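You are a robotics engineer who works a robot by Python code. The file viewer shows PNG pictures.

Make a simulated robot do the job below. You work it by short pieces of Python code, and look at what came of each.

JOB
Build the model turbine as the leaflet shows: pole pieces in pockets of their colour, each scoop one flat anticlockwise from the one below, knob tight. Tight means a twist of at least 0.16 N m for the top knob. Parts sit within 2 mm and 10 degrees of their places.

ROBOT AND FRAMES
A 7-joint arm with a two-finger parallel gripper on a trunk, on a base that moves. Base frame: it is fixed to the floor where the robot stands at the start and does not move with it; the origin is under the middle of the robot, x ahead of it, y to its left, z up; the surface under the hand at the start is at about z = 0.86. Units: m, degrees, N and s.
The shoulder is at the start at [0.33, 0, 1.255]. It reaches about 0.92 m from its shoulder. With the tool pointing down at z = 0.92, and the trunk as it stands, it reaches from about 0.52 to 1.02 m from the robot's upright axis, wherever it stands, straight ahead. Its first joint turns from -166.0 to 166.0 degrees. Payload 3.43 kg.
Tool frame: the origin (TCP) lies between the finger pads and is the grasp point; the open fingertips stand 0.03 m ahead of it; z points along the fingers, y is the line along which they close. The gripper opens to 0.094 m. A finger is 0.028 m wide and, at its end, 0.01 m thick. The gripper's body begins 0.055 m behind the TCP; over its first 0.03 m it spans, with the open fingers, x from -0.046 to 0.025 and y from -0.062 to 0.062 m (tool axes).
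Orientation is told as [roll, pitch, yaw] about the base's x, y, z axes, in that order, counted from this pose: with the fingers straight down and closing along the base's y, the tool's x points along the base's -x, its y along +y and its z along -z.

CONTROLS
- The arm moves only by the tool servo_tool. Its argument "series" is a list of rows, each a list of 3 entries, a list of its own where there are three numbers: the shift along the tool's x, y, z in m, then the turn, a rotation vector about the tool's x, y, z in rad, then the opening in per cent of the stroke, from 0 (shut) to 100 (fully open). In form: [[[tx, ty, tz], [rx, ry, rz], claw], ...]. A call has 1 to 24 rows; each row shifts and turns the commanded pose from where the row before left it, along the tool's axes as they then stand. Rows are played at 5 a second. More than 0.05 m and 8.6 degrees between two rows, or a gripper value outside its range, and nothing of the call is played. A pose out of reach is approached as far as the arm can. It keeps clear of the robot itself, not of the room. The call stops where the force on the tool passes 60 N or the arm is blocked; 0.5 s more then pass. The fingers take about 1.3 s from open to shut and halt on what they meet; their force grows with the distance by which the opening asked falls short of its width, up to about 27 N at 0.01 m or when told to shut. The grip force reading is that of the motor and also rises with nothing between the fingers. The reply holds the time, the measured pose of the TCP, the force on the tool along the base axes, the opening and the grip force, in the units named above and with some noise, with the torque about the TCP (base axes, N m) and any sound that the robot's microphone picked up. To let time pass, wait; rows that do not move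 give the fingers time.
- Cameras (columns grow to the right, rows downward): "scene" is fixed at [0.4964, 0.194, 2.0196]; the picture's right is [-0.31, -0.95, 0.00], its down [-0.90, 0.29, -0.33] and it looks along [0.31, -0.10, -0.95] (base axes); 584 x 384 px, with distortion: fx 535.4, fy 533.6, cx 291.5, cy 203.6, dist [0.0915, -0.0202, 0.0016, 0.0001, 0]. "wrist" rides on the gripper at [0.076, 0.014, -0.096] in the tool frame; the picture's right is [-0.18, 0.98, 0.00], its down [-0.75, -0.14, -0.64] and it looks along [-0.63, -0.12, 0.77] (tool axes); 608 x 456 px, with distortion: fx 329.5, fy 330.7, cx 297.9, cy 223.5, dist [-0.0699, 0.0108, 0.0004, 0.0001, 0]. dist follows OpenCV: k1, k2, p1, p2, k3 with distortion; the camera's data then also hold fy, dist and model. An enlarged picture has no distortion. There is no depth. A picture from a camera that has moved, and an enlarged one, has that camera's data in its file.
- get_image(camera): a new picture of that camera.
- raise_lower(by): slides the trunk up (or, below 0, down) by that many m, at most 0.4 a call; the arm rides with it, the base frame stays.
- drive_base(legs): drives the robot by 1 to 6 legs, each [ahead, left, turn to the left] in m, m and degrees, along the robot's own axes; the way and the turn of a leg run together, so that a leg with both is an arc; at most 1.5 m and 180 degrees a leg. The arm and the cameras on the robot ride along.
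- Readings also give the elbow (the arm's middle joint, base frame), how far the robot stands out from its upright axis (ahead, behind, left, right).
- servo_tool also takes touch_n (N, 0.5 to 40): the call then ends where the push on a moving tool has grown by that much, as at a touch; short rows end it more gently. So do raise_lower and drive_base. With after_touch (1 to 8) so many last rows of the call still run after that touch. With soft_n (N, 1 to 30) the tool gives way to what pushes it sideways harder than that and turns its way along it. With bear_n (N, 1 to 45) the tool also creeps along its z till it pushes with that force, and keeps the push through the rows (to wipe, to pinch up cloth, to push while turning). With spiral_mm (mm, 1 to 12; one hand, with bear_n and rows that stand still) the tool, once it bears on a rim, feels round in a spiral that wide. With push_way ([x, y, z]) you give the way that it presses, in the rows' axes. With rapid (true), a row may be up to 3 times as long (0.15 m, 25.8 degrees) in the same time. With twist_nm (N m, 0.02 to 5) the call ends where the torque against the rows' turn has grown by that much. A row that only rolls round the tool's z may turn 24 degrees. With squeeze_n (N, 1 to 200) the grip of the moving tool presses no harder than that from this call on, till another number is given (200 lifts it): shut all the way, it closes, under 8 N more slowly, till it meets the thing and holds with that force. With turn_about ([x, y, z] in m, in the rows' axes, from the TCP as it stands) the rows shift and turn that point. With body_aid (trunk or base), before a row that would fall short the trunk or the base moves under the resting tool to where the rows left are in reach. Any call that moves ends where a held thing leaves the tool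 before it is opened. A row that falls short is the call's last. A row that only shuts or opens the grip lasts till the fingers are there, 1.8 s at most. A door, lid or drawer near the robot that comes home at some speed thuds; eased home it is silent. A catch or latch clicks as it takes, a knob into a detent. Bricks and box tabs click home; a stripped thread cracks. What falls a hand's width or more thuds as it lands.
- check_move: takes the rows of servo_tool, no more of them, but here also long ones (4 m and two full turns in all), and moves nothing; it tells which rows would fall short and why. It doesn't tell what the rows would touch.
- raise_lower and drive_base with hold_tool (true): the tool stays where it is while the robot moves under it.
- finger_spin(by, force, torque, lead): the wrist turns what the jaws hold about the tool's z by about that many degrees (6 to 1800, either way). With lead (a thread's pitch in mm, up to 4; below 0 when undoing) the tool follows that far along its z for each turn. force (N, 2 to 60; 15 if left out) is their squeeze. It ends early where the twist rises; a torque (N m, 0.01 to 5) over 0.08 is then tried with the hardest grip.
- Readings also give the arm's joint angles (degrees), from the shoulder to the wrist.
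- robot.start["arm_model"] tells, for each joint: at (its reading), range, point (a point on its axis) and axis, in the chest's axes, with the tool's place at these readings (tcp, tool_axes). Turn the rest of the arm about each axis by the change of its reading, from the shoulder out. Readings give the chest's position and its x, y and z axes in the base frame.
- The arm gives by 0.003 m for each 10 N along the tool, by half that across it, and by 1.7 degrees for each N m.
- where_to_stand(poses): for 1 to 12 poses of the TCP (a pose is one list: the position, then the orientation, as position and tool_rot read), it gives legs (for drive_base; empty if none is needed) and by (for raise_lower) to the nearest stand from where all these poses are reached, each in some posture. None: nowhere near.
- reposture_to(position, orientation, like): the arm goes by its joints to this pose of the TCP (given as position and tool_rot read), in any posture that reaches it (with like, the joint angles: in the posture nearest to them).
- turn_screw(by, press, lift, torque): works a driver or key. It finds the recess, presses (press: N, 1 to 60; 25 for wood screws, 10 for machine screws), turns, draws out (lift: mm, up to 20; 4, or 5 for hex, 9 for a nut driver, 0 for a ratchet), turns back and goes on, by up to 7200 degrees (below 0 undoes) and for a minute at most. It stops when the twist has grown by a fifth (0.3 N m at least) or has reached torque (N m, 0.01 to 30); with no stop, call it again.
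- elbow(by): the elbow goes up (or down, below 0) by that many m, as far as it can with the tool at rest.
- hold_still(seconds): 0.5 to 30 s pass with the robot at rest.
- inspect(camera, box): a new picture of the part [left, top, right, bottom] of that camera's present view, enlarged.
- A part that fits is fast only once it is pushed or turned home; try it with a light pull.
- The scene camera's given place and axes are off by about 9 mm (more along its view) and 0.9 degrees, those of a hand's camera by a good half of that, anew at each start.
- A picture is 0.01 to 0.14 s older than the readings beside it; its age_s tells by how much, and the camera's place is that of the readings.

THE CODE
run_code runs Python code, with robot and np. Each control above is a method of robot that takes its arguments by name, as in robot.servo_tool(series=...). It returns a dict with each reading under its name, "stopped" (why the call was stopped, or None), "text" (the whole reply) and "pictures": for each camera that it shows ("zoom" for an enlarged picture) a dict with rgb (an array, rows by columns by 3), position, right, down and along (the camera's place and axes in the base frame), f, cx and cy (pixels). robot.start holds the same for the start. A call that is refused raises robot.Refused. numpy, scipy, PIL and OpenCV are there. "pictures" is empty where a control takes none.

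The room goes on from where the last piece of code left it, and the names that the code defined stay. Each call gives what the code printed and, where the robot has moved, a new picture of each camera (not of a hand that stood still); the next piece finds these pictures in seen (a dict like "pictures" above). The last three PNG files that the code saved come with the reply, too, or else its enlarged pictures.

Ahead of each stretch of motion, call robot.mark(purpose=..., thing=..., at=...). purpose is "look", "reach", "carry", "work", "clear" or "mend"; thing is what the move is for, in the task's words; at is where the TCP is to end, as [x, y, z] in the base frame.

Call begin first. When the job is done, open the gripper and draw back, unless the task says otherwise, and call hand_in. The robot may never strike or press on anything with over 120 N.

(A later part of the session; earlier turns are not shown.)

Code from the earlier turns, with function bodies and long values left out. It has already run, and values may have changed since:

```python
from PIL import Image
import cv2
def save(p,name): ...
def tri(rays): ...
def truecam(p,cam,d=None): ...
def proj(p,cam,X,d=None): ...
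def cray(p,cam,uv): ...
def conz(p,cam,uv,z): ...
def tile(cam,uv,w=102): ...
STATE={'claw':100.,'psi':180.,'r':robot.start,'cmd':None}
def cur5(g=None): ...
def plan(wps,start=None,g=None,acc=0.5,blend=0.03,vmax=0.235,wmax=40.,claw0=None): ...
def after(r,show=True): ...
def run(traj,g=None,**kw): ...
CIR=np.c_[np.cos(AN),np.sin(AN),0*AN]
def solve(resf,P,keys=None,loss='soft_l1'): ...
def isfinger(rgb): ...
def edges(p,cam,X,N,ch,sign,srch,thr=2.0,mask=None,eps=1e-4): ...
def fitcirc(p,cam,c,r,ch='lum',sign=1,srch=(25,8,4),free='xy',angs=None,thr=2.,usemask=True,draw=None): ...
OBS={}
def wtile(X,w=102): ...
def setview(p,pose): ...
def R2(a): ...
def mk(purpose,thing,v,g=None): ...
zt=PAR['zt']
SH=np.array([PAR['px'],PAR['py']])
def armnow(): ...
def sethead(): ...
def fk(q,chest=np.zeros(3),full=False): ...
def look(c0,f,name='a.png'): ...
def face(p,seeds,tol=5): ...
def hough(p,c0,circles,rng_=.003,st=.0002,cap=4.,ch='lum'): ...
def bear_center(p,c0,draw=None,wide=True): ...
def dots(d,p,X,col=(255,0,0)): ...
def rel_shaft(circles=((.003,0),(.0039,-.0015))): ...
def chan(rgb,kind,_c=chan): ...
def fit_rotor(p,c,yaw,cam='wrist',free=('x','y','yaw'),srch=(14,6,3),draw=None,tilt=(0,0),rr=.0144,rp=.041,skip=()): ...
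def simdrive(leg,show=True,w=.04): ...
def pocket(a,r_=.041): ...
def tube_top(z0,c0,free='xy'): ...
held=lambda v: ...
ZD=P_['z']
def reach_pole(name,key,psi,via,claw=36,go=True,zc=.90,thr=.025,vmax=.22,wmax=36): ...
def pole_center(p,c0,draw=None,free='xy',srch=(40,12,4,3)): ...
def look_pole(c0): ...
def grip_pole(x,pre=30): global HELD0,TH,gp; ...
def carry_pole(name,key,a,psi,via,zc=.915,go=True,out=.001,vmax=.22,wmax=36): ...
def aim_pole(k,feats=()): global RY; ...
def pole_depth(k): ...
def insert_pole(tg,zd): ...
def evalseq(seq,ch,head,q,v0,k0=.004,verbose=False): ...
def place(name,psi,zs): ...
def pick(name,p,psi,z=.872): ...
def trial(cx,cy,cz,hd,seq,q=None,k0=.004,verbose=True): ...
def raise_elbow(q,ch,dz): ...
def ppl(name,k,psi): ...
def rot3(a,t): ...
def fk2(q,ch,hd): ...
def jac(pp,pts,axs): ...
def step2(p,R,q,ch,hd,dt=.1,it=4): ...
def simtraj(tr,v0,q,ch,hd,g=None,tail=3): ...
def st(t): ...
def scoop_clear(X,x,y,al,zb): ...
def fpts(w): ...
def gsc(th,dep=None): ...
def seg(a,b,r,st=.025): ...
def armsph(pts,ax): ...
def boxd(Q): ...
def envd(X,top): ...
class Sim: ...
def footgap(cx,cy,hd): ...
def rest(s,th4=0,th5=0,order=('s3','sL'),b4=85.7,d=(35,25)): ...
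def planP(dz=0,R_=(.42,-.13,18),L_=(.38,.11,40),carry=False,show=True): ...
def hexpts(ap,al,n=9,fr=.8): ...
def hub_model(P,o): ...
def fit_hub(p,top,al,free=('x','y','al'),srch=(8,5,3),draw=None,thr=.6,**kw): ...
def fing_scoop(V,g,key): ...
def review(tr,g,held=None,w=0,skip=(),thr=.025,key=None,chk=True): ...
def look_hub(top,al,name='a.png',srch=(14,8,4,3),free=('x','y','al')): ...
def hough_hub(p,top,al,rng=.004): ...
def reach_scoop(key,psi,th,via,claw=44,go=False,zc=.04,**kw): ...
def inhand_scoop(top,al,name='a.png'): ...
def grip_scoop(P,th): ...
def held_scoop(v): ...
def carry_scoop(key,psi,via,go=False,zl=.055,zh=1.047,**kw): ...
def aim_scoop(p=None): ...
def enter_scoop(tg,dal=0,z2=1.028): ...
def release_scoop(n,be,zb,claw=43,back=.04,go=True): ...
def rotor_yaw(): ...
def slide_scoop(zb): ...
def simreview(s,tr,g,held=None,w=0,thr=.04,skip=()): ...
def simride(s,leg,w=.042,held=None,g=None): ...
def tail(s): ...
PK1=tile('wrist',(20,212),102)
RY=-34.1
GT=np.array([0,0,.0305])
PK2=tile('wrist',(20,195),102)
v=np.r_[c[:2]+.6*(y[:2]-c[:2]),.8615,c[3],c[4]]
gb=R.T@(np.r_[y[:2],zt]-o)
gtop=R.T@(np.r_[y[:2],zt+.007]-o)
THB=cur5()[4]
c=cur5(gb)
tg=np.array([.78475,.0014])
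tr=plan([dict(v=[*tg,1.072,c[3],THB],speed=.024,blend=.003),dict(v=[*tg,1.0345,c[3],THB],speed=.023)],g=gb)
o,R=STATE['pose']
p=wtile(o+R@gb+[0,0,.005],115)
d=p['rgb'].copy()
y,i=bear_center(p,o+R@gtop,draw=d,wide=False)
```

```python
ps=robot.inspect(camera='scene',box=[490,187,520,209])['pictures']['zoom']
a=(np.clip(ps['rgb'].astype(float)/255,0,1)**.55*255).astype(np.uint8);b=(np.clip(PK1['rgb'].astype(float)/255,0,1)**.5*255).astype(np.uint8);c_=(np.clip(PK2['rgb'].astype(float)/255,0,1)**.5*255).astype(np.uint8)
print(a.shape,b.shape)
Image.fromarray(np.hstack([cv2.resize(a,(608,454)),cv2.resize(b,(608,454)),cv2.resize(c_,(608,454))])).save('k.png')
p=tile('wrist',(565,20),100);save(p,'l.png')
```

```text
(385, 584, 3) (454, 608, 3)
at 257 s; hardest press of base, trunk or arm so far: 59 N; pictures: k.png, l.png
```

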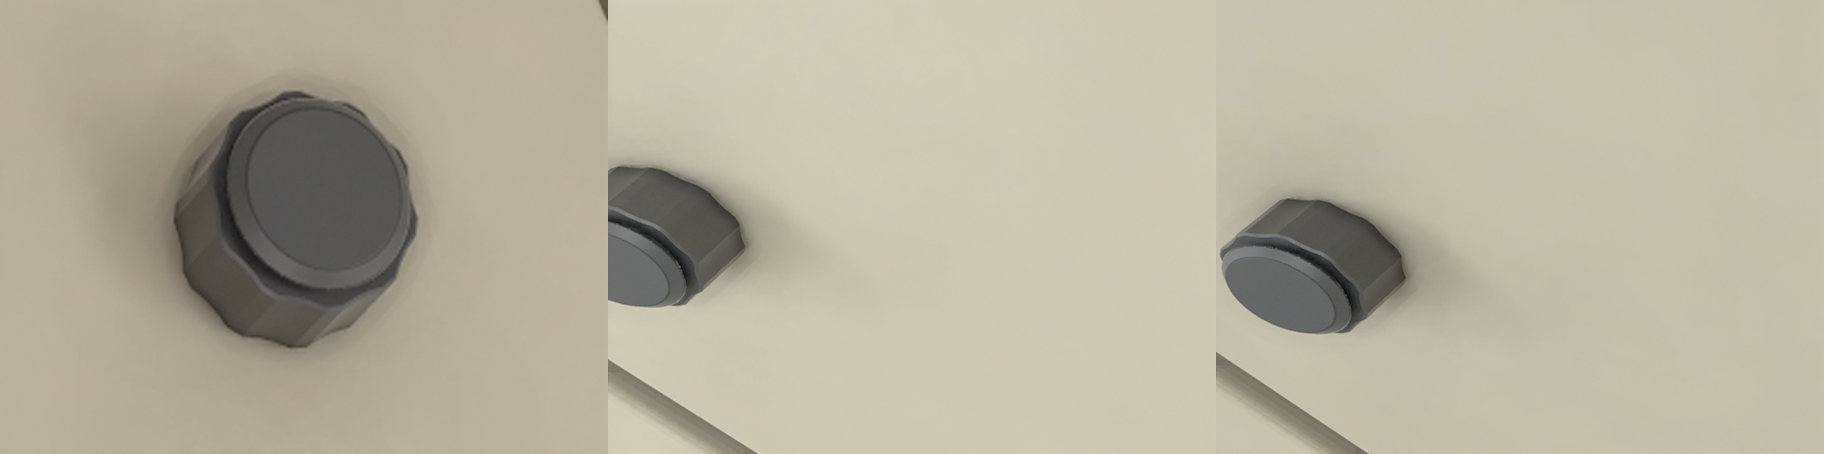

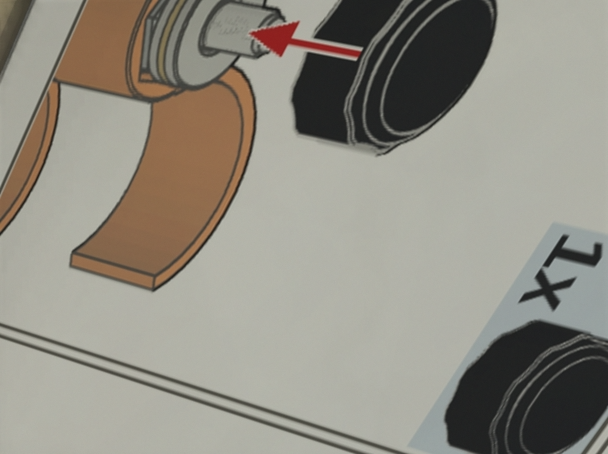

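```python
uvs=(325*584/608,188*385/454)
ra=[cray(PK2,'wrist',(64,295)),cray(ps,'scene',uvs)]
X=tri(ra);print(X)
for h in(.018,.020,.022,.024): print(h,conz(PK2,'wrist',(64,295),zt+h).round(4),conz(ps,'scene',uvs,zt+h).round(4))
print('bottom rim',[conz(PK2,'wrist',uv,zt).round(4) for uv in[(70,199),(110,201),(152,222),(181,251),(190,279)]])
print('scene rim',[conz(ps,'scene',(u*584/608,v*385/454),zt).round(4) for u,v in[(175,217),(184,273),(235,331),(297,348),(350,327)]])
```

```text
(array([ 0.7541, -0.3979,  0.8784]), [np.float64(0.00011585593069135582), np.float64(0.00011585593069127772)])
0.018 [ 0.7544 -0.3993  0.8775] [ 0.7542 -0.3984  0.8775]
0.02 [ 0.7541 -0.3966  0.8795] [ 0.7538 -0.3974  0.8795]
0.022 [ 0.7539 -0.3938  0.8815] [ 0.7533 -0.3964  0.8815]
0.024 [ 0.7537 -0.3911  0.8835] [ 0.7529 -0.3954  0.8835]
bottom rim [array([ 0.7403, -0.3946,  0.8595]), array([ 0.7451, -0.3869,  0.8595]), array([ 0.7535, -0.3841,  0.8595]), array([ 0.7619, -0.3862,  0.8595]), array([ 0.7681, -0.3923,  0.8595])]
scene rim [array([ 0.7614, -0.3851,  0.8595]), array([ 0.7541, -0.383 ,  0.8595]), array([ 0.7446, -0.3867,  0.8595]), array([ 0.7397, -0.3942,  0.8595]), array([ 0.7399, -0.4027,  0.8595])]
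at 257 s; hardest press of base, trunk or arm so far: 59 N; pictures: none, as the robot has not moved
```

```python
KN=np.array([.7540,-.3980]);OBS['knob']=[(*KN,.0147,zt+.0192)];OBS['bT']=[(*SH,.011,1.044)]
c=cur5(GT);f=R2(c[3])[:,0]
out=np.vstack([np.r_[c,36],plan([dict(v=[*c[:2],1.055,c[3],c[4]],claw=36,blend=.01),dict(v=[*(c[:2]-.035*f),1.058,c[3],-3],claw=40)],start=c,g=GT,claw0=36,vmax=.14)])
s=Sim();s.top=1.035;simreview(s,out,GT,thr=.02)
tr=plan([dict(v=[.78,-.12,1.055,98,0],claw=45,blend=.05),dict(v=[*KN,.915,92,0],blend=.025),dict(v=[*KN,.8655,92,0],speed=.07)],start=s.v(GT),g=GT,claw0=40,vmax=.22)
simreview(s,tr,GT,thr=.06)
```

```text
clear: fing-st5 4@0, fing-bT 6@0, fing-rotor 7@0, fing-shaft 13@0 | rows 5
  arm [   5.  102.   94.  105. -101.  -80.   11.] err 0 head 41 mm 22(j2) {}
clear: fing-table 6@14, fing-knob 6@13, fing-st5 25@0, fing-bT 26@0, fing-shaft 30@0, fing-rotor 31@0, fing-st4 49@1 | rows 15
  arm [ 67.  82. 105.  45. -95. -74.  15.] err 0 head 49 mm 22(j2) {'aT': 70}
at 257 s; hardest press of base, trunk or arm so far: 59 N; pictures: none, as the robot has not moved
```

```python
mk('clear','top bearing',out[-1],GT);r=run(out,g=GT)
p=wtile(np.r_[SH,1.04],130);setview(p,STATE['pose']);save(p,'b.png');PB=p
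if not r['stopped']:
    tr=plan([dict(v=[.78,-.12,1.055,98,0],claw=45,blend=.05),dict(v=[*KN,.915,92,0],blend=.025),dict(v=[*KN,.866,92,0],speed=.07)],g=GT,vmax=.22)
    if review(tr,GT):
        mk('reach','knob',[*KN,.863,92,0],GT);r=run(tr,g=GT);armnow();print(cur5(GT))
        PK=wtile(np.r_[KN,zt+.012],125);setview(PK,STATE['pose'])
        Image.fromarray((np.clip(PK['rgb']/255.,0,1)**.55*255).astype(np.uint8)).save('a.png')
```

```text
t 258.8 stop None G [  0.795   -0.0482   1.0585 100.1532  -3.2304] F [0.3, -0.5, 0.3] T [0.01, 0.0, -0.01] w 0.0373 ff 0.0 q [4.6, 100.8, 93.7, 105.1, -100.1, -80.5, 11.2] chest [0.3789, 0.1124, 1.2549]
   >> ["joints allow a turn about the tool's z of: [160.0, -190.0]", 'hardest press of base, trunk or arm so far: 59 N', 'stops so far: 1']
   err mm/deg [ 1.02 -0.05 -0.32 -0.08 -0.23] rows 5
clear: fing-knob 6@13, fing-table 7@14, fing-st5 24@0 | rows 15
  arm [ 67.  81. 104.  45. -94. -74.  15.] err 0 head 49 mm 23(j2) {'aT': 69} 
check: every row is in reach
t 262.2 stop None G [ 0.7534 -0.4108  0.8647 91.9245  0.2581] F [-0.5, -0.1, -0.6] T [-0.01, -0.03, -0.03] w 0.0417 ff 0.0 q [67.5, 81.3, 104.3, 45.0, -94.1, -74.1, 15.3] chest [0.3781, 0.1109, 1.2546]
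   >> ["joints allow a turn about the tool's z of: [150.0, -190.0]", 'hardest press of base, trunk or arm so far: 59 N', 'stops so far: 1']
   err mm/deg [-1.07  1.16 -1.23 -0.08  0.26] rows 15
arm now {'shaft': 97} elbow [0.6854, -0.0869, 1.1881]
[ 0.7529 -0.3968  0.8648 91.9245  0.2581]
at 262 s; hardest press of base, trunk or arm so far: 59 N; pictures: scene, wrist, b.png, a.png
```

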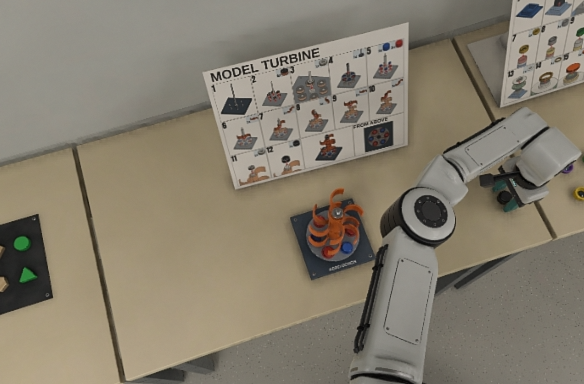

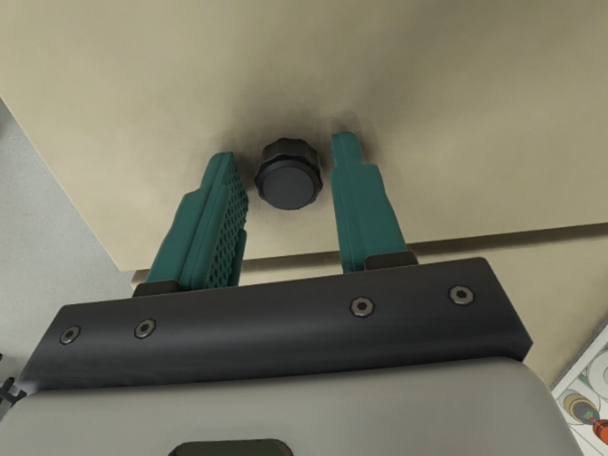

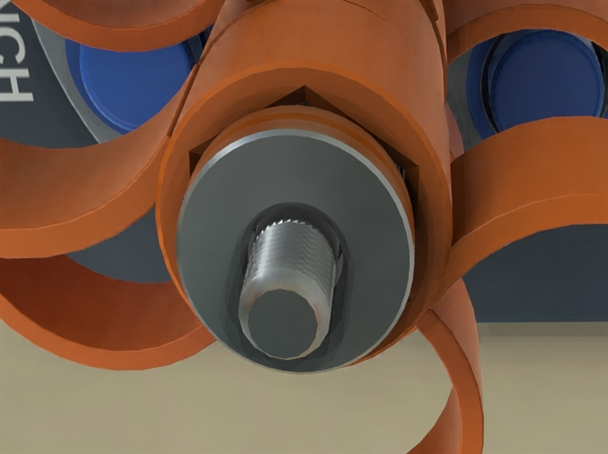

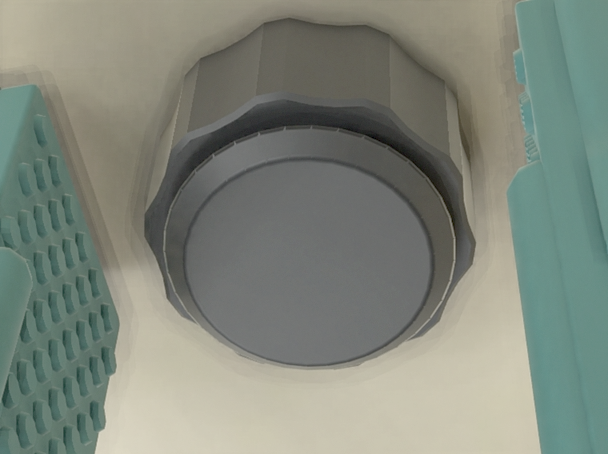

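```python
p=PK;G8=dict(p);G8['rgb']=(np.clip(p['rgb']/255.,0,1)**.55*255).astype(np.uint8)
o,_=truecam(p,'wrist');az0=np.degrees(np.arctan2(o[1]-KN[1],o[0]-KN[0]))
def flute(P,angs,z):
    a=np.radians(angs);r=P['R']-P['A']*np.abs(np.sin(5*(a-P['ph'])))**1.5
    return np.c_[P['x']+r*np.cos(a),P['y']+r*np.sin(a),np.full(len(a),z)],np.c_[np.cos(a),np.sin(a),0*a]
K=dict(x=KN[0],y=KN[1],R=.0148,A=.0009,ph=np.radians(20),h1=.0145)
ang1=az0+np.arange(-62,62,2.);ang2=np.r_[az0+np.arange(85,112,2.),az0-np.arange(85,112,2.)]
md=lambda P:np.vstack([flute(P,ang1,zt+.0003)[0],flute(P,ang2,zt+P['h1'])[0]]);N=np.vstack([flute(K,ang1,0)[1],flute(K,ang2,0)[1]])
for sr in(25,12,6,4):
    i,f,n=edges(G8,'wrist',md(K),N,'lum',1,sr,1.5,isfinger(p['rgb']))
    s_,sd=solve(lambda P:((proj(p,'wrist',md(P)[i])-f)*n).sum(1),K,['x','y','R','A','ph','h1'])
print({k:round(v,5) for k,v in K.items()},{k:round(v,5) for k,v in sd.items()},len(i),np.sqrt(np.mean(s_.fun**2)))
d=G8['rgb'].copy();dots(d,p,md(K),(255,255,0));dots(d,p,flute(K,np.arange(0,360,2.),zt+K['h1'])[0],(255,0,0))
for h in(.018,.019,.020,.021):
    c0=conz(p,'wrist',(308,260),zt+h);x,i=fitcirc(G8,'wrist',c0,.0113,'lum',0,srch=(10,5,3),free='xyr',thr=.3,usemask=False);print(h,x.round(5),i['n'],round(i['rms'],2))
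dots(d,p,x[:3]+x[3]*CIR,(0,255,255));Image.fromarray(d).resize((1216,908)).save('a.png');print(cur5(GT))
```

```text
{'x': np.float64(0.75361), 'y': np.float64(-0.3985), 'R': np.float64(0.01517), 'A': np.float64(0.00079), 'ph': np.float64(0.38042), 'h1': np.float64(0.01383)} {'x': np.float64(3e-05), 'y': np.float64(9e-05), 'R': np.float64(7e-05), 'A': np.float64(4e-05), 'ph': np.float64(0.00505), 'h1': np.float64(0.00038)} 86 0.8982338956140805
0.018 [ 0.7534 -0.3991  0.8775  0.0109] 81 0.56
0.019 [ 0.7536 -0.3984  0.8785  0.0109] 81 0.56
0.02 [ 0.7537 -0.3978  0.8795  0.0108] 81 0.56
0.021 [ 0.7539 -0.3969  0.8805  0.0109] 49 0.11
[ 0.7529 -0.3968  0.8648 91.9245  0.2581]
at 262 s; hardest press of base, trunk or arm so far: 59 N; pictures: a.png
```

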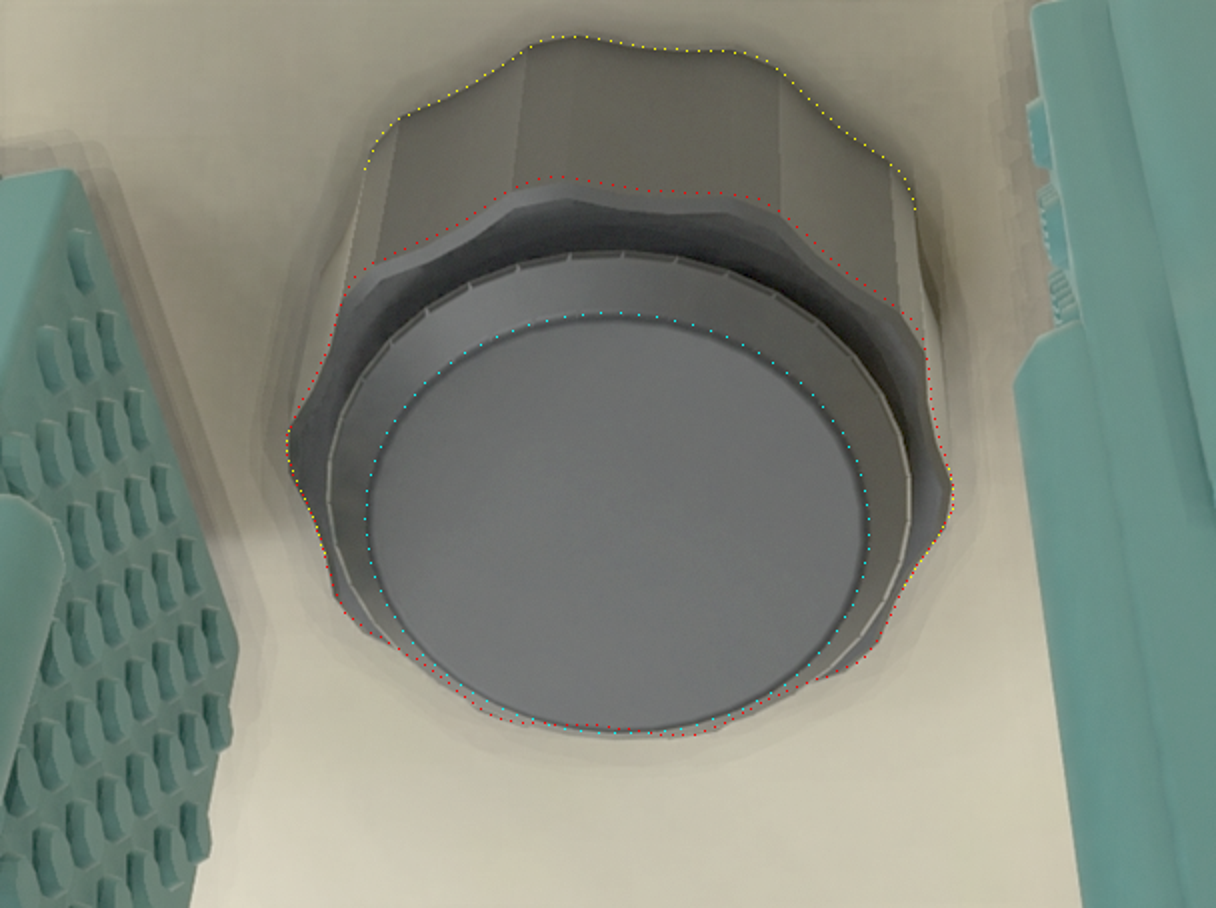

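```python
def knob_top(zb,c0,name='a.png'):
    p=wtile(np.r_[c0,zb+.012],125);setview(p,STATE['pose']);G8=dict(p);G8['rgb']=(np.clip(p['rgb']/255.,0,1)**.55*255).astype(np.uint8);d=G8['rgb'].copy()
    m=isfinger(p['rgb']);G8['rgb'][m]=G8['rgb'][m]
    c=hough(G8,np.r_[c0,zb+.0189],[(.01087,0),(.0128,-.0018)],.0024,cap=2.)
    x,i=fitcirc(G8,'wrist',c,.01087,'lum',0,srch=(5,3),free='xyr',thr=.3,draw=d);save(dict(rgb=d),name)
    o,R=STATE['pose'];e=R.T@(x[:3]-o);print('  knob',x.round(5),i['n'],round(i['rms'],2),'in tool mm',(e*1000).round(2));return x,e
x,e=knob_top(zt,[K['x'],K['y']])
v=[*x[:2],.8627,93.5,0]
r=run(plan([dict(v=v,speed=.015,claw=37)],g=GT),g=GT)
x,e=knob_top(zt,x[:2]);print(cur5(GT))
```

```text
knob [ 0.7536 -0.3985  0.8784  0.0109] 81 0.56 in tool mm [-1.63  0.52 16.87]
t 263.4 stop None G [ 0.7544 -0.4133  0.8622 93.3983  0.0813] F [-0.9, 0.2, -0.1] T [-0.01, -0.01, -0.01] w 0.0348 ff 0.0 q [67.8, 81.1, 104.2, 44.5, -93.7, -73.8, 13.9] chest [0.3781, 0.1109, 1.2546]
   >> ["joints allow a turn about the tool's z of: [150.0, -180.0]", 'hardest press of base, trunk or arm so far: 59 N', 'stops so far: 1']
   err mm/deg [ 0.03 -0.85 -0.47 -0.1   0.08] rows 4
  knob [ 0.753  -0.3984  0.8784  0.011 ] 67 0.2 in tool mm [ 1.02 -0.53 14.34]
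[ 0.7536 -0.3994  0.8622 93.3983  0.0813]
at 263 s; hardest press of base, trunk or arm so far: 59 N; pictures: scene, wrist, a.png
```

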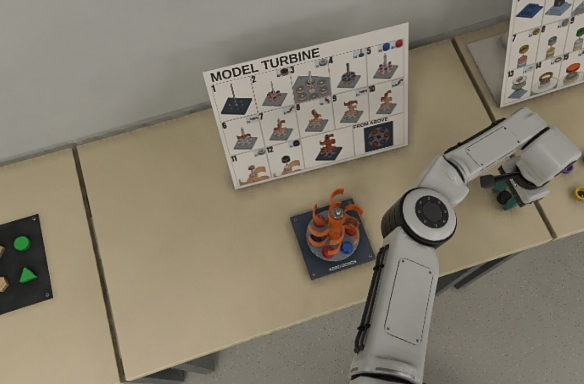

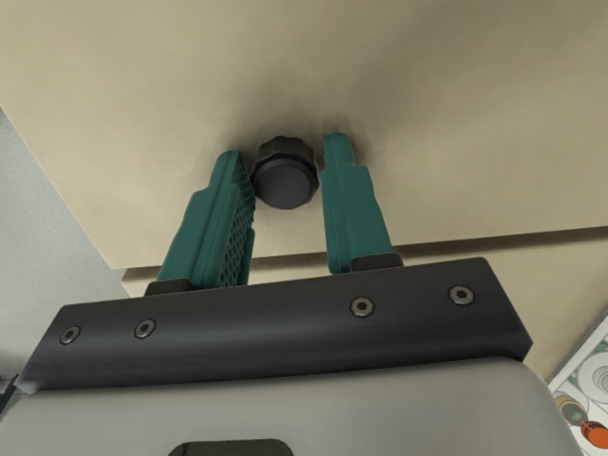

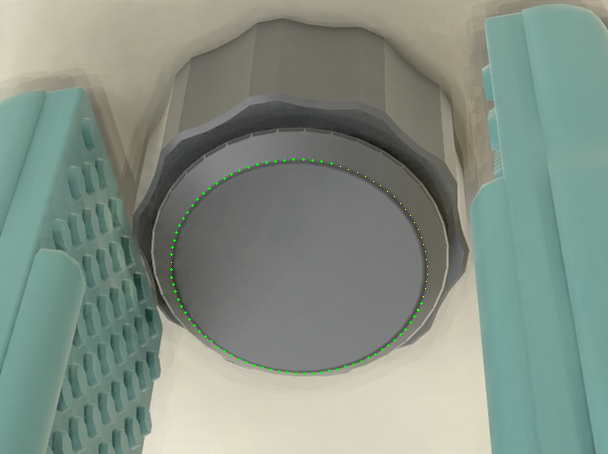

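```python
r=robot.servo_tool(series=[[[.0009,-.0002,0],[0,0,0],33],[[0,0,0],[0,0,0],0]]);STATE['claw']=0;after(r)
x,e=knob_top(zt,x[:2]);o,R=STATE['pose'];gk=R.T@(np.r_[x[:2],zt]-o);THK=cur5()[4];print(cur5(GT),gk,THK)
```

```text
t 264.3 stop None G [ 0.7544 -0.4122  0.863  93.4017  0.0887] F [-0.2, 0.2, -1.1] T [0.01, 0.0, 0.02] w 0.0286 ff 26.7 q [67.4, 81.1, 104.2, 45.1, -93.5, -73.8, 13.6] chest [0.3781, 0.1109, 1.2546]
   >> ["joints allow a turn about the tool's z of: [150.0, -180.0]", 'hardest press of base, trunk or arm so far: 59 N', 'stops so far: 1']
  knob [ 0.7532 -0.3985  0.8784  0.0109] 66 0.63 in tool mm [-0.18 -0.37 15.08]
[ 0.7536 -0.3983  0.863  93.4017  0.0887] [-0.0002 -0.0004  0.034 ] 0.08867002163381049
at 264 s; hardest press of base, trunk or arm so far: 59 N; pictures: scene, wrist, a.png
```

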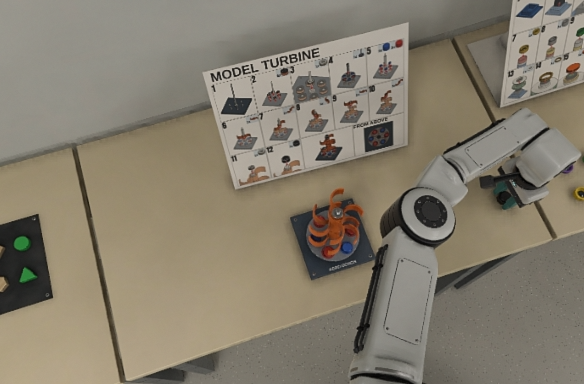

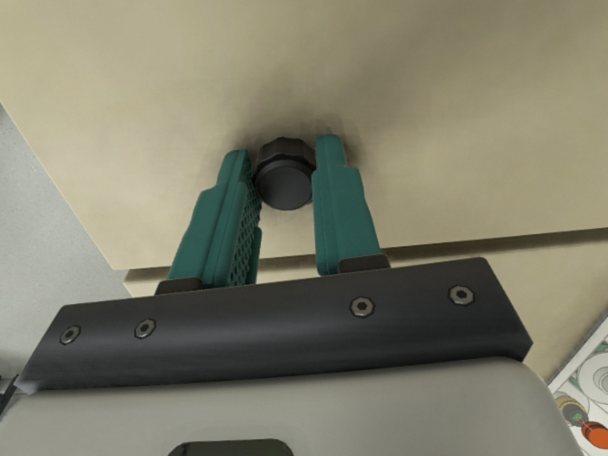

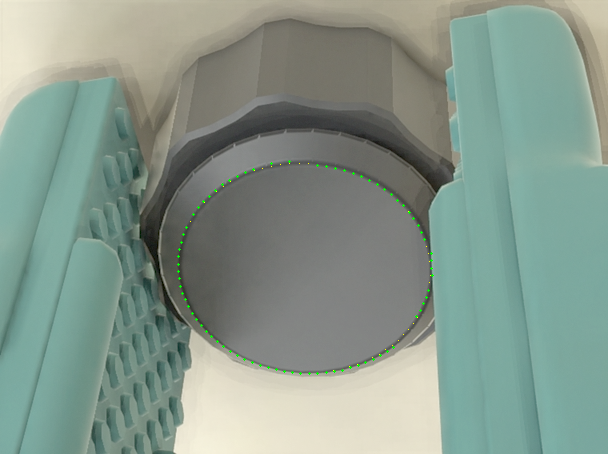

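```python
OBS.pop('knob',None);c=cur5(gk)
tr=plan([dict(v=[*c[:2],.91,c[3]+4,THK],claw=0,blend=.03),dict(v=[.776,-.125,1.089,172,THK],blend=.05),dict(v=[*(SH+[.0003,-.001]),1.089,200,THK],speed=.2)],g=gk,vmax=.21,wmax=40)
if review(tr,gk,held=lambda v:v[:3]+.015*CIR[::6],w=.029,thr=.05):
    mk('carry','knob',[*SH,1.057,200,THK],gk);r=run(tr,g=gk);armnow()
    o,R=STATE['pose'];p=wtile(o+R@gk-[0,0,.016],135);setview(p,STATE['pose']);d=p['rgb'].copy()
    cc=hough(p,np.r_[SH,1.0592],[(.003,0)],.003,cap=8.);xs,i2=fitcirc(p,'wrist',cc,.003,'lum',0,srch=(4,3),free='xy',draw=d);save(dict(rgb=d),'b.png')
    c=cur5(gk);print('shaft',xs,i2['n'],'knob bottom',c);x,e=knob_top(c[2],c[:2]);yw,i=rotor_yaw()
```

```text
clear: held-table 6@0, fing-table 9@0, held-shaft 30@15, fing-shaft 33@14, held-bT 45@15, fing-bT 48@14 | rows 17
  arm [   0.  109.   94.  107. -107.  -81.  -85.] err 0 head 43 mm 15(j2) {'aT': 70} 
check: every row is in reach
t 268.2 stop None G [  0.7949   0.0078   1.0933 200.1285  -0.179 ] F [-0.1, 0.2, 0.1] T [-0.01, -0.01, -0.01] w 0.0286 ff 26.8 q [-0.1, 108.7, 94.1, 107.6, -106.7, -80.7, -85.5] chest [0.378, 0.1124, 1.2535]
   >> ["joints allow a turn about the tool's z of: [260.0, -90.0]", 'hardest press of base, trunk or arm so far: 59 N', 'stops so far: 1']
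   err mm/deg [-2.84  1.4   0.73  0.13 -0.27] rows 17
arm now {} elbow [0.6729, 0.3087, 1.3722]
shaft [0.7827 0.0021 1.0592 0.003 ] 33 knob bottom [  0.7821   0.0026   1.0897 200.1285  -0.179 ]
  knob [0.7821 0.0029 1.1086 0.0109] 48 0.63 in tool mm [-0.36 -0.11 15.08]
  rotor {'x': np.float64(0.7846), 'y': np.float64(0.0016), 'yaw': np.float64(-34.17)} {'n': 114, 'rms': 0.28, 'sd': {'x': np.float64(4e-05), 'y': np.float64(4e-05), 'yaw': np.float64(0.001)}}
at 268 s; hardest press of base, trunk or arm so far: 59 N; pictures: scene, wrist, b.png, a.png, c.png
```

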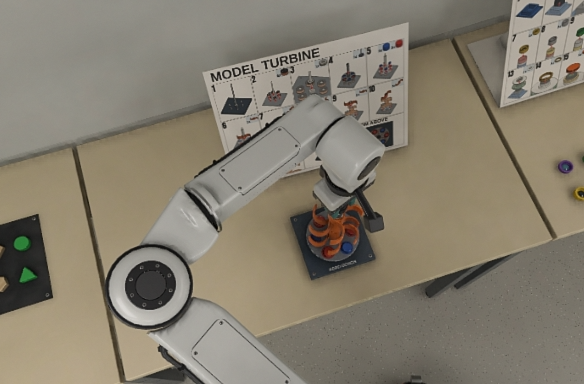

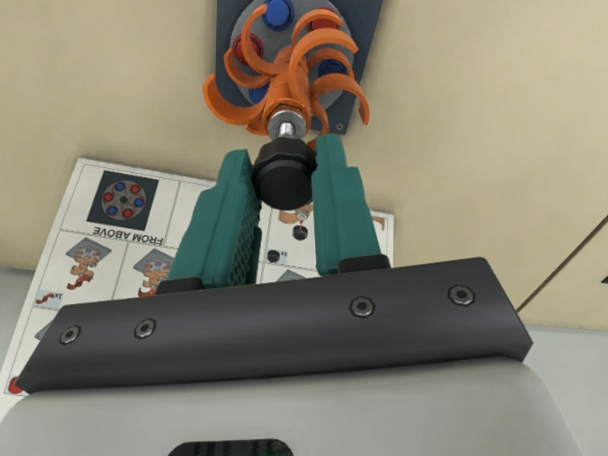

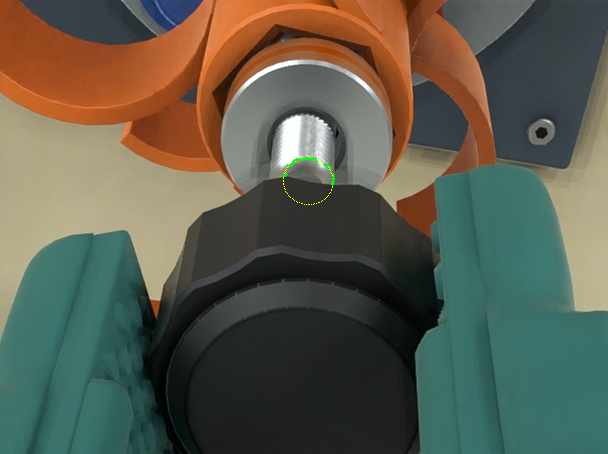

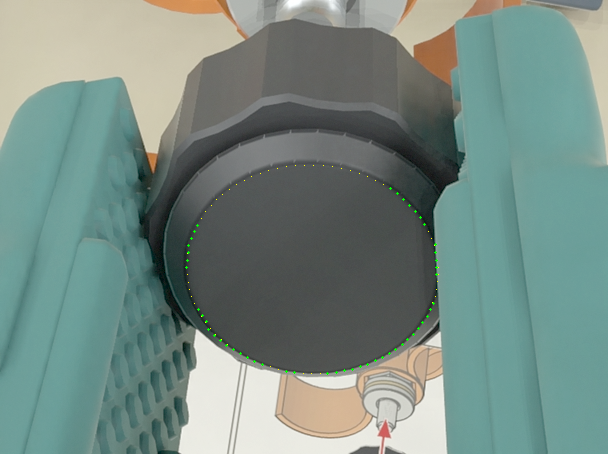

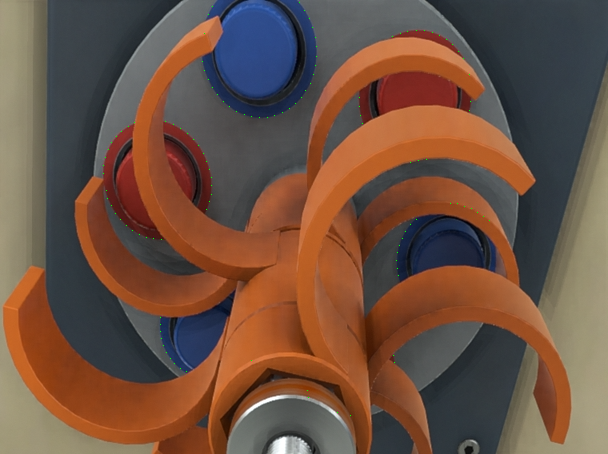

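```python
p=wtile(np.r_[SH,1.043],100);setview(p,STATE['pose']);d=p['rgb'].copy()
o,_=truecam(p,'wrist');az=np.degrees(np.arctan2(o[1]-SH[1],o[0]-SH[0]));c0=np.array([.7846,.0016])
x1,i=fitcirc(p,'wrist',np.r_[c0,1.0435],.011,'sat',1,srch=(8,4,3),free='xyr',angs=az+np.arange(-115,115,4.),draw=d,thr=2.);print('bearing rim',x1.round(5),i['n'],i['rms'])
x2,i=fitcirc(p,'wrist',np.r_[c0,1.044],.0051,'lum',1,srch=(6,4,3),free='xyr',angs=az+np.arange(-105,105,4.),draw=d,thr=1.);print('bearing hole',x2.round(5),i['n'],i['rms'])
x3,i=fitcirc(p,'wrist',np.r_[c0,1.035],.0139,'lum',0,srch=(6,4,3),free='xy',angs=az+np.arange(-110,110,4.),draw=d,thr=.5);print('hub rim',x3.round(5),i['n'],i['rms'])
dots(d,p,np.r_[c0,1.0592]+.003*CIR,(255,0,0));dots(d,p,np.r_[c0,1.0577]+.004*CIR,(0,255,255))
Image.fromarray(d).resize((1216,908),Image.LANCZOS).save('a.png')
```

```text
bearing rim [0.7851 0.0019 1.0435 0.0111] 58 0.3426721657113215
bearing hole [0.785  0.0019 1.044  0.0051] 53 0.13528015984169747
hub rim [0.7847 0.0013 1.035  0.0139] 55 0.48916354996588157
at 268 s; hardest press of base, trunk or arm so far: 59 N; pictures: a.png
```

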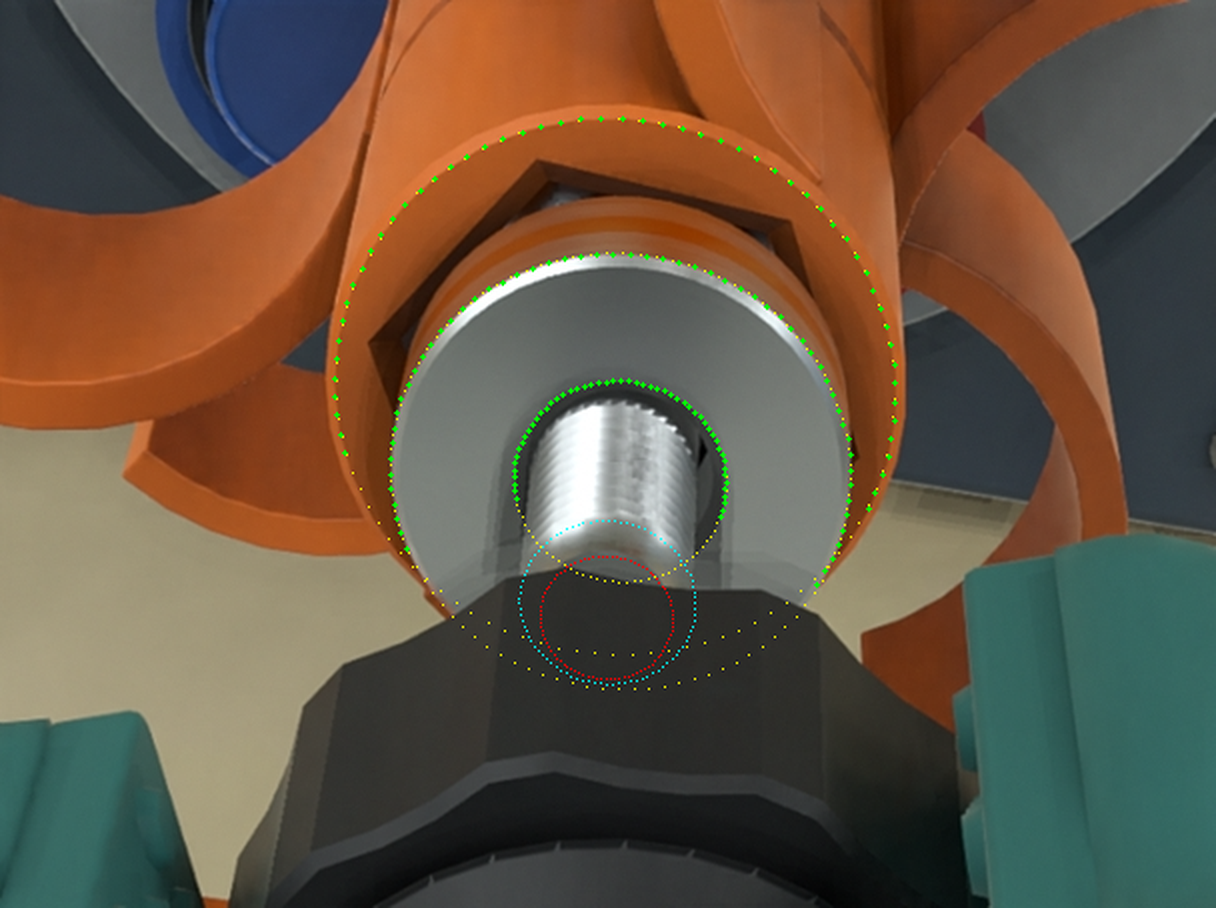

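```python
c=cur5(gk);tg=np.array([.7847,.0016])
tr=plan([dict(v=[*tg,1.075,c[3],.05],speed=.024,blend=.003),dict(v=[*tg,1.046,c[3],.05],speed=.02)],g=gk)
r=run(tr,g=gk,soft_n=2,touch_n=5);c=cur5(gk);print(c)
x,e=knob_top(c[2],c[:2]);save(wtile(np.r_[SH,1.045],150),'b.png');yw,i=rotor_yaw()
```

```text
t 270.8 stop stopped in row 11: the force on the tool changed by as much as was asked; the commanded pose now lies on the row's line, as far along as the tool got G [  0.7977   0.0066   1.0539 200.1275  -0.1435] F [-0.4, -0.3, 1.8] T [0.03, 0.05, 0.03] w 0.0286 ff 26.9 q [1.1, 105.1, 97.3, 107.8, -102.3, -78.7, -86.7] chest [0.378, 0.1125, 1.2535]
   >> ["joints allow a turn about the tool's z of: [260.0, -90.0]", 'hardest press of base, trunk or arm so far: 59 N', 'stops so far: 1', "stopped in row 11: the force on the tool changed by as much as was asked; the commanded pose now lies on the row's line, as far along as the tool got"]
   err mm/deg [ 0.15 -0.09  4.35 -0.   -0.19] rows 11
[  0.7849   0.0015   1.0504 200.1275  -0.1435]
  knob [0.7849 0.0018 1.0693 0.0109] 58 0.6 in tool mm [-0.35 -0.12 15.08]
  rotor {'x': np.float64(0.7847), 'y': np.float64(0.0018), 'yaw': np.float64(-34.098)} {'n': 107, 'rms': 0.4, 'sd': {'x': np.float64(4e-05), 'y': np.float64(4e-05), 'yaw': np.float64(0.00106)}}
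at 271 s; hardest press of base, trunk or arm so far: 59 N; pictures: scene, wrist, a.png, b.png, c.png
```

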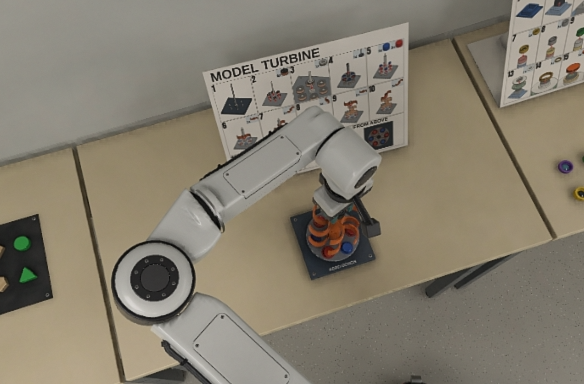

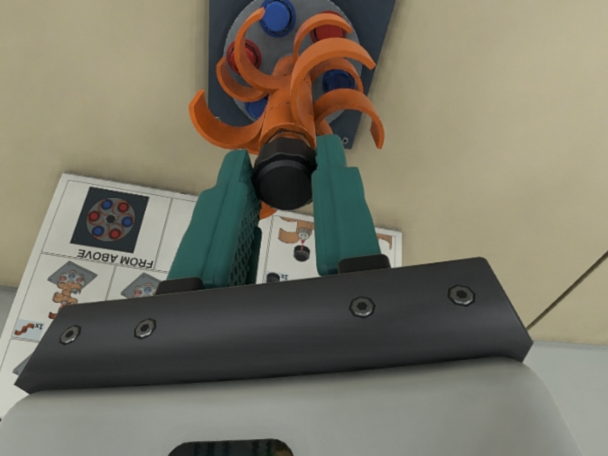

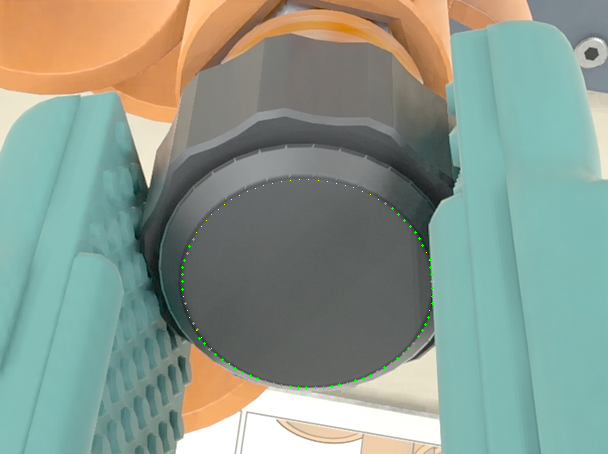

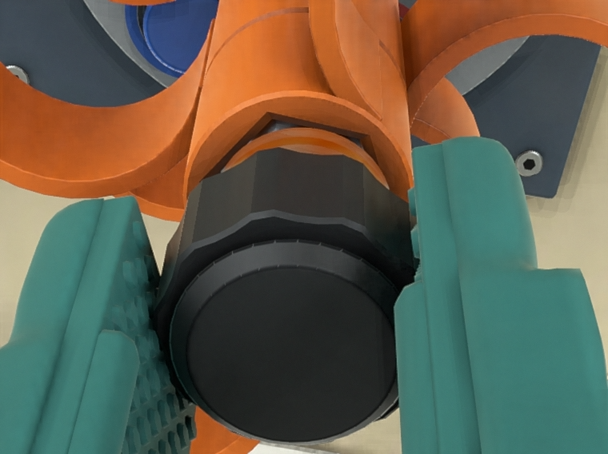

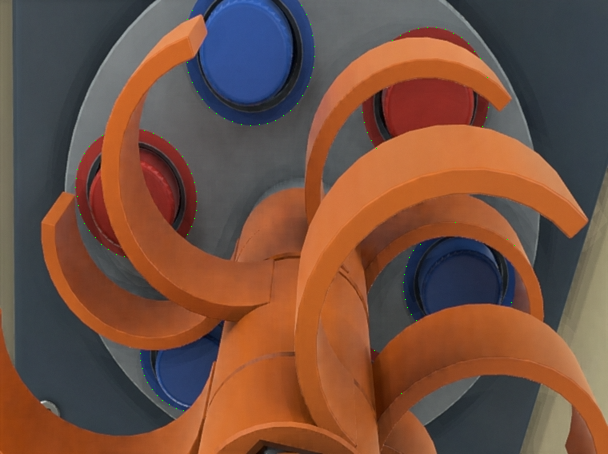

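```python
mk('work','knob',[*SH,1.044,100,0],gk)
rows=[[[0,0,0],[0,0,float(np.radians(a))],0] for a in [8,14]+[18]*11+[12,6]]
tot=sum(np.degrees(r_[1][2]) for r_ in rows);print(tot)
r=robot.servo_tool(series=rows,bear_n=3,twist_nm=.1);STATE['psi']-=tot if not r['stopped'] else tot/2;after(r);print(r['text']);c=cur5(gk);STATE['psi']=c[3];print(c)
x,e=knob_top(c[2],c[:2]);save(wtile(np.r_[SH,1.045],150),'b.png')
```

```text
238.0
t 274.3 stop None G [  0.7728   0.0107   1.0536 -37.9047   0.1023] F [-1.2, -0.1, 1.0] T [-0.02, -0.01, 0.01] w 0.0286 ff 27.1 q [1.2, 89.2, 83.8, 107.6, -91.1, -96.1, 149.2] chest [0.3781, 0.1125, 1.2535]
   >> ["joints allow a turn about the tool's z of: [20.0, -320.0]", 'hardest press of base, trunk or arm so far: 59 N', 'stops so far: 1']
t: 274.3
position: [0.7835, 0.002, 1.0834]
tool_rot: [0.0, 0.2, 142.1]
force: [-1.2, -0.1, 1.0]
ft_torque: [-0.02, -0.01, 0.01]
width: 0.0286
finger_force: 27.1
joint angles: [1.2, 89.2, 83.8, 107.6, -91.1, -96.1, 149.2]
elbow: [0.6922, 0.3181, 1.252]
joints allow a turn about the tool's z of: [20.0, -320.0]
trunk travel left (down, up): [-0.449, 0.161]
robot x, y, heading: [0.1271, -0.1009, 40.1]
stands out: [0.765, 0.45, 0.319, 0.45]
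chest position: [0.3781, 0.1125, 1.2535]
chest axes: [[0.764, 0.6452, -0.0002], [-0.6452, 0.764, 0.0], [0.0001, 0.0001, 1.0]]
hardest press of base, trunk or arm so far: 59 N
stops so far: 1
[  0.784    0.0025   1.0502 -37.9047   0.1023]
  knob [0.7838 0.0024 1.0691 0.0107] 76 0.27 in tool mm [-0.23 -0.15 15.08]
at 274 s; hardest press of base, trunk or arm so far: 59 N; pictures: scene, wrist, a.png, b.png
```

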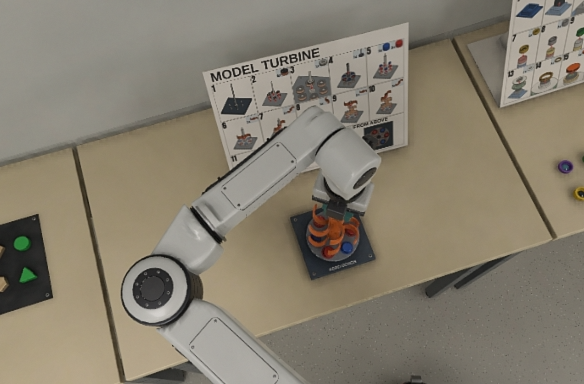

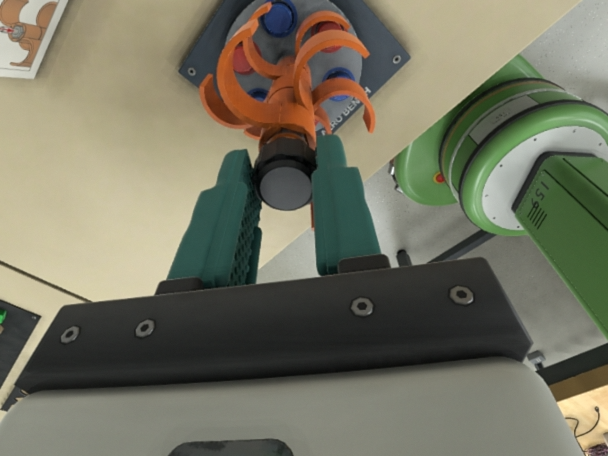

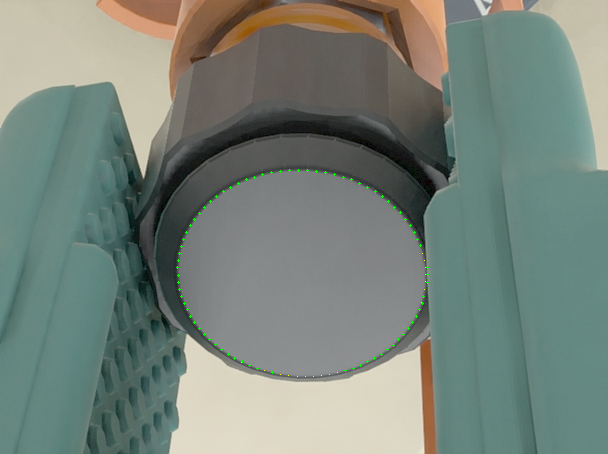

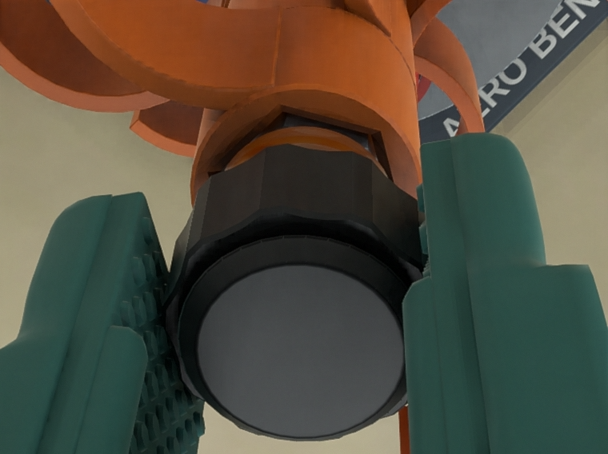

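```python
ang=[0,12]+[23]*8+[14,6];print(sum(ang))
rows=[[[0,0,0],[0,0,-float(np.radians(a))],41] for a in ang]
r=robot.servo_tool(series=rows);STATE['psi']+=sum(ang);STATE['claw']=41;after(r);print(cur5(gk))
PA=wtile(np.r_[SH,1.052],125);setview(PA,STATE['pose']);save(PA,'b.png')
x,e=knob_top(1.0500,cur5(gk)[:2])
```

```text
216
t 277.6 stop None G [  0.7972   0.0017   1.0529 178.0812  -0.427 ] F [0.0, -1.1, 0.1] T [0.02, -0.05, 0.01] w 0.0385 ff 0.1 q [1.1, 91.9, 86.5, 107.7, -92.3, -93.0, -66.8] chest [0.3771, 0.1122, 1.2566]
   >> ["joints allow a turn about the tool's z of: [230.0, -100.0]", 'hardest press of base, trunk or arm so far: 59 N', 'stops so far: 1']
[  0.7835   0.0018   1.0493 178.0812  -0.427 ]
  knob [0.7832 0.001  1.0689 0.0111] 68 0.28 in tool mm [-0.07 -0.99 14.34]
at 278 s; hardest press of base, trunk or arm so far: 59 N; pictures: scene, wrist, b.png, a.png
```

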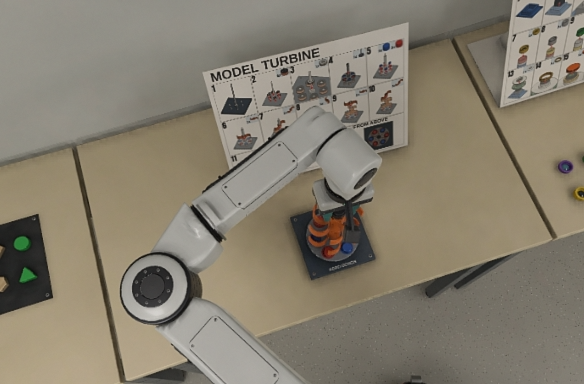

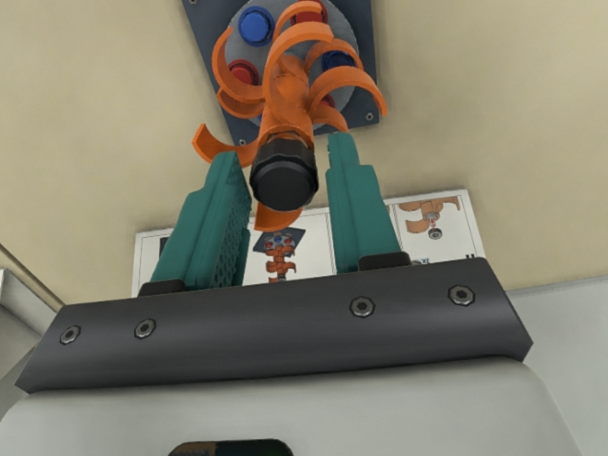

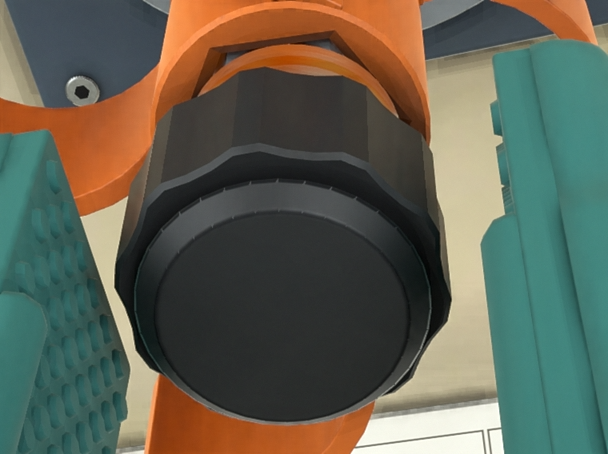

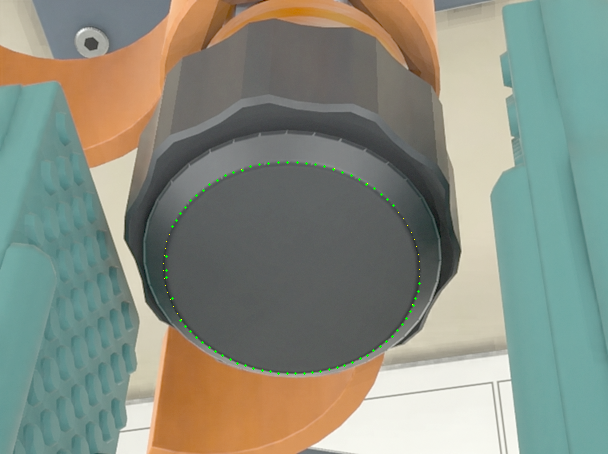

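```python
def knob_height(show=True):
    out=[]
    yw,i=rotor_yaw()
    p=wtile(np.r_[SH,ZD],170);setview(p,STATE['pose']);P_,i=fit_rotor(p,[*SH,ZD],RY,free=('x','y','yaw'),rr=.01447,srch=(10,5,3));ax=np.array([P_['x'],P_['y']])
    p=wtile(np.r_[SH,1.05],125);setview(p,STATE['pose']);d=p['rgb'].copy();o,_=truecam(p,'wrist');az=np.degrees(np.arctan2(o[1]-SH[1],o[0]-SH[0]))
    x3,i=fitcirc(p,'wrist',np.r_[ax,1.035],.0139,'lum',0,srch=(9,5,3),free='xy',angs=az+np.arange(-70,70,3.),draw=d,thr=.5);print('  axis by rotor',ax.round(4),'by top hub',x3[:2].round(4),i['n'])
    G8=dict(p);G8['rgb']=(np.clip(p['rgb']/255.,0,1)**.55*255).astype(np.uint8);u=R2(az)[:,0];best=None
    for zb in np.arange(1.042,1.052,.002):
        c=hough(G8,np.r_[ax,zb+.0189],[(.01087,0),(.0128,-.0018)],.0012,st=.0003,cap=2.)
        try: x,i=fitcirc(G8,'wrist',c,.01087,'lum',0,srch=(4,3),free='xyr',thr=.3)
        except Exception: continue
        if abs(x[3]-.0109)<.0005 and (best is None or i['n']>best[1]): best=(x,i['n'])
    x=best[0];dots(d,p,x[:3]+x[3]*CIR,(0,255,255));dv=x[:3]-o;X=o+dv*((ax-o[:2])@u)/(dv[:2]@u);save(dict(rgb=d),'a.png')
    t,R=STATE['pose'];print('  knob top centre',X.round(4),'bottom z %.4f'%(X[2]-.0189),'n',best[1],'in tool mm',(R.T@(X-t)*1000).round(2));return X,R.T@(X-t)
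X,e=knob_height()
```

```text
rotor {'x': np.float64(0.7833), 'y': np.float64(0.001), 'yaw': np.float64(-34.1518)} {'n': 88, 'rms': 0.25, 'sd': {'x': np.float64(5e-05), 'y': np.float64(4e-05), 'yaw': np.float64(0.00105)}}
  axis by rotor [0.7833 0.001 ] by top hub [0.7836 0.0009] 47
  knob top centre [0.7833 0.001  1.0687] bottom z 1.0498 n 68 in tool mm [-0.21 -1.03 14.56]
at 278 s; hardest press of base, trunk or arm so far: 59 N; pictures: c.png, a.png
```

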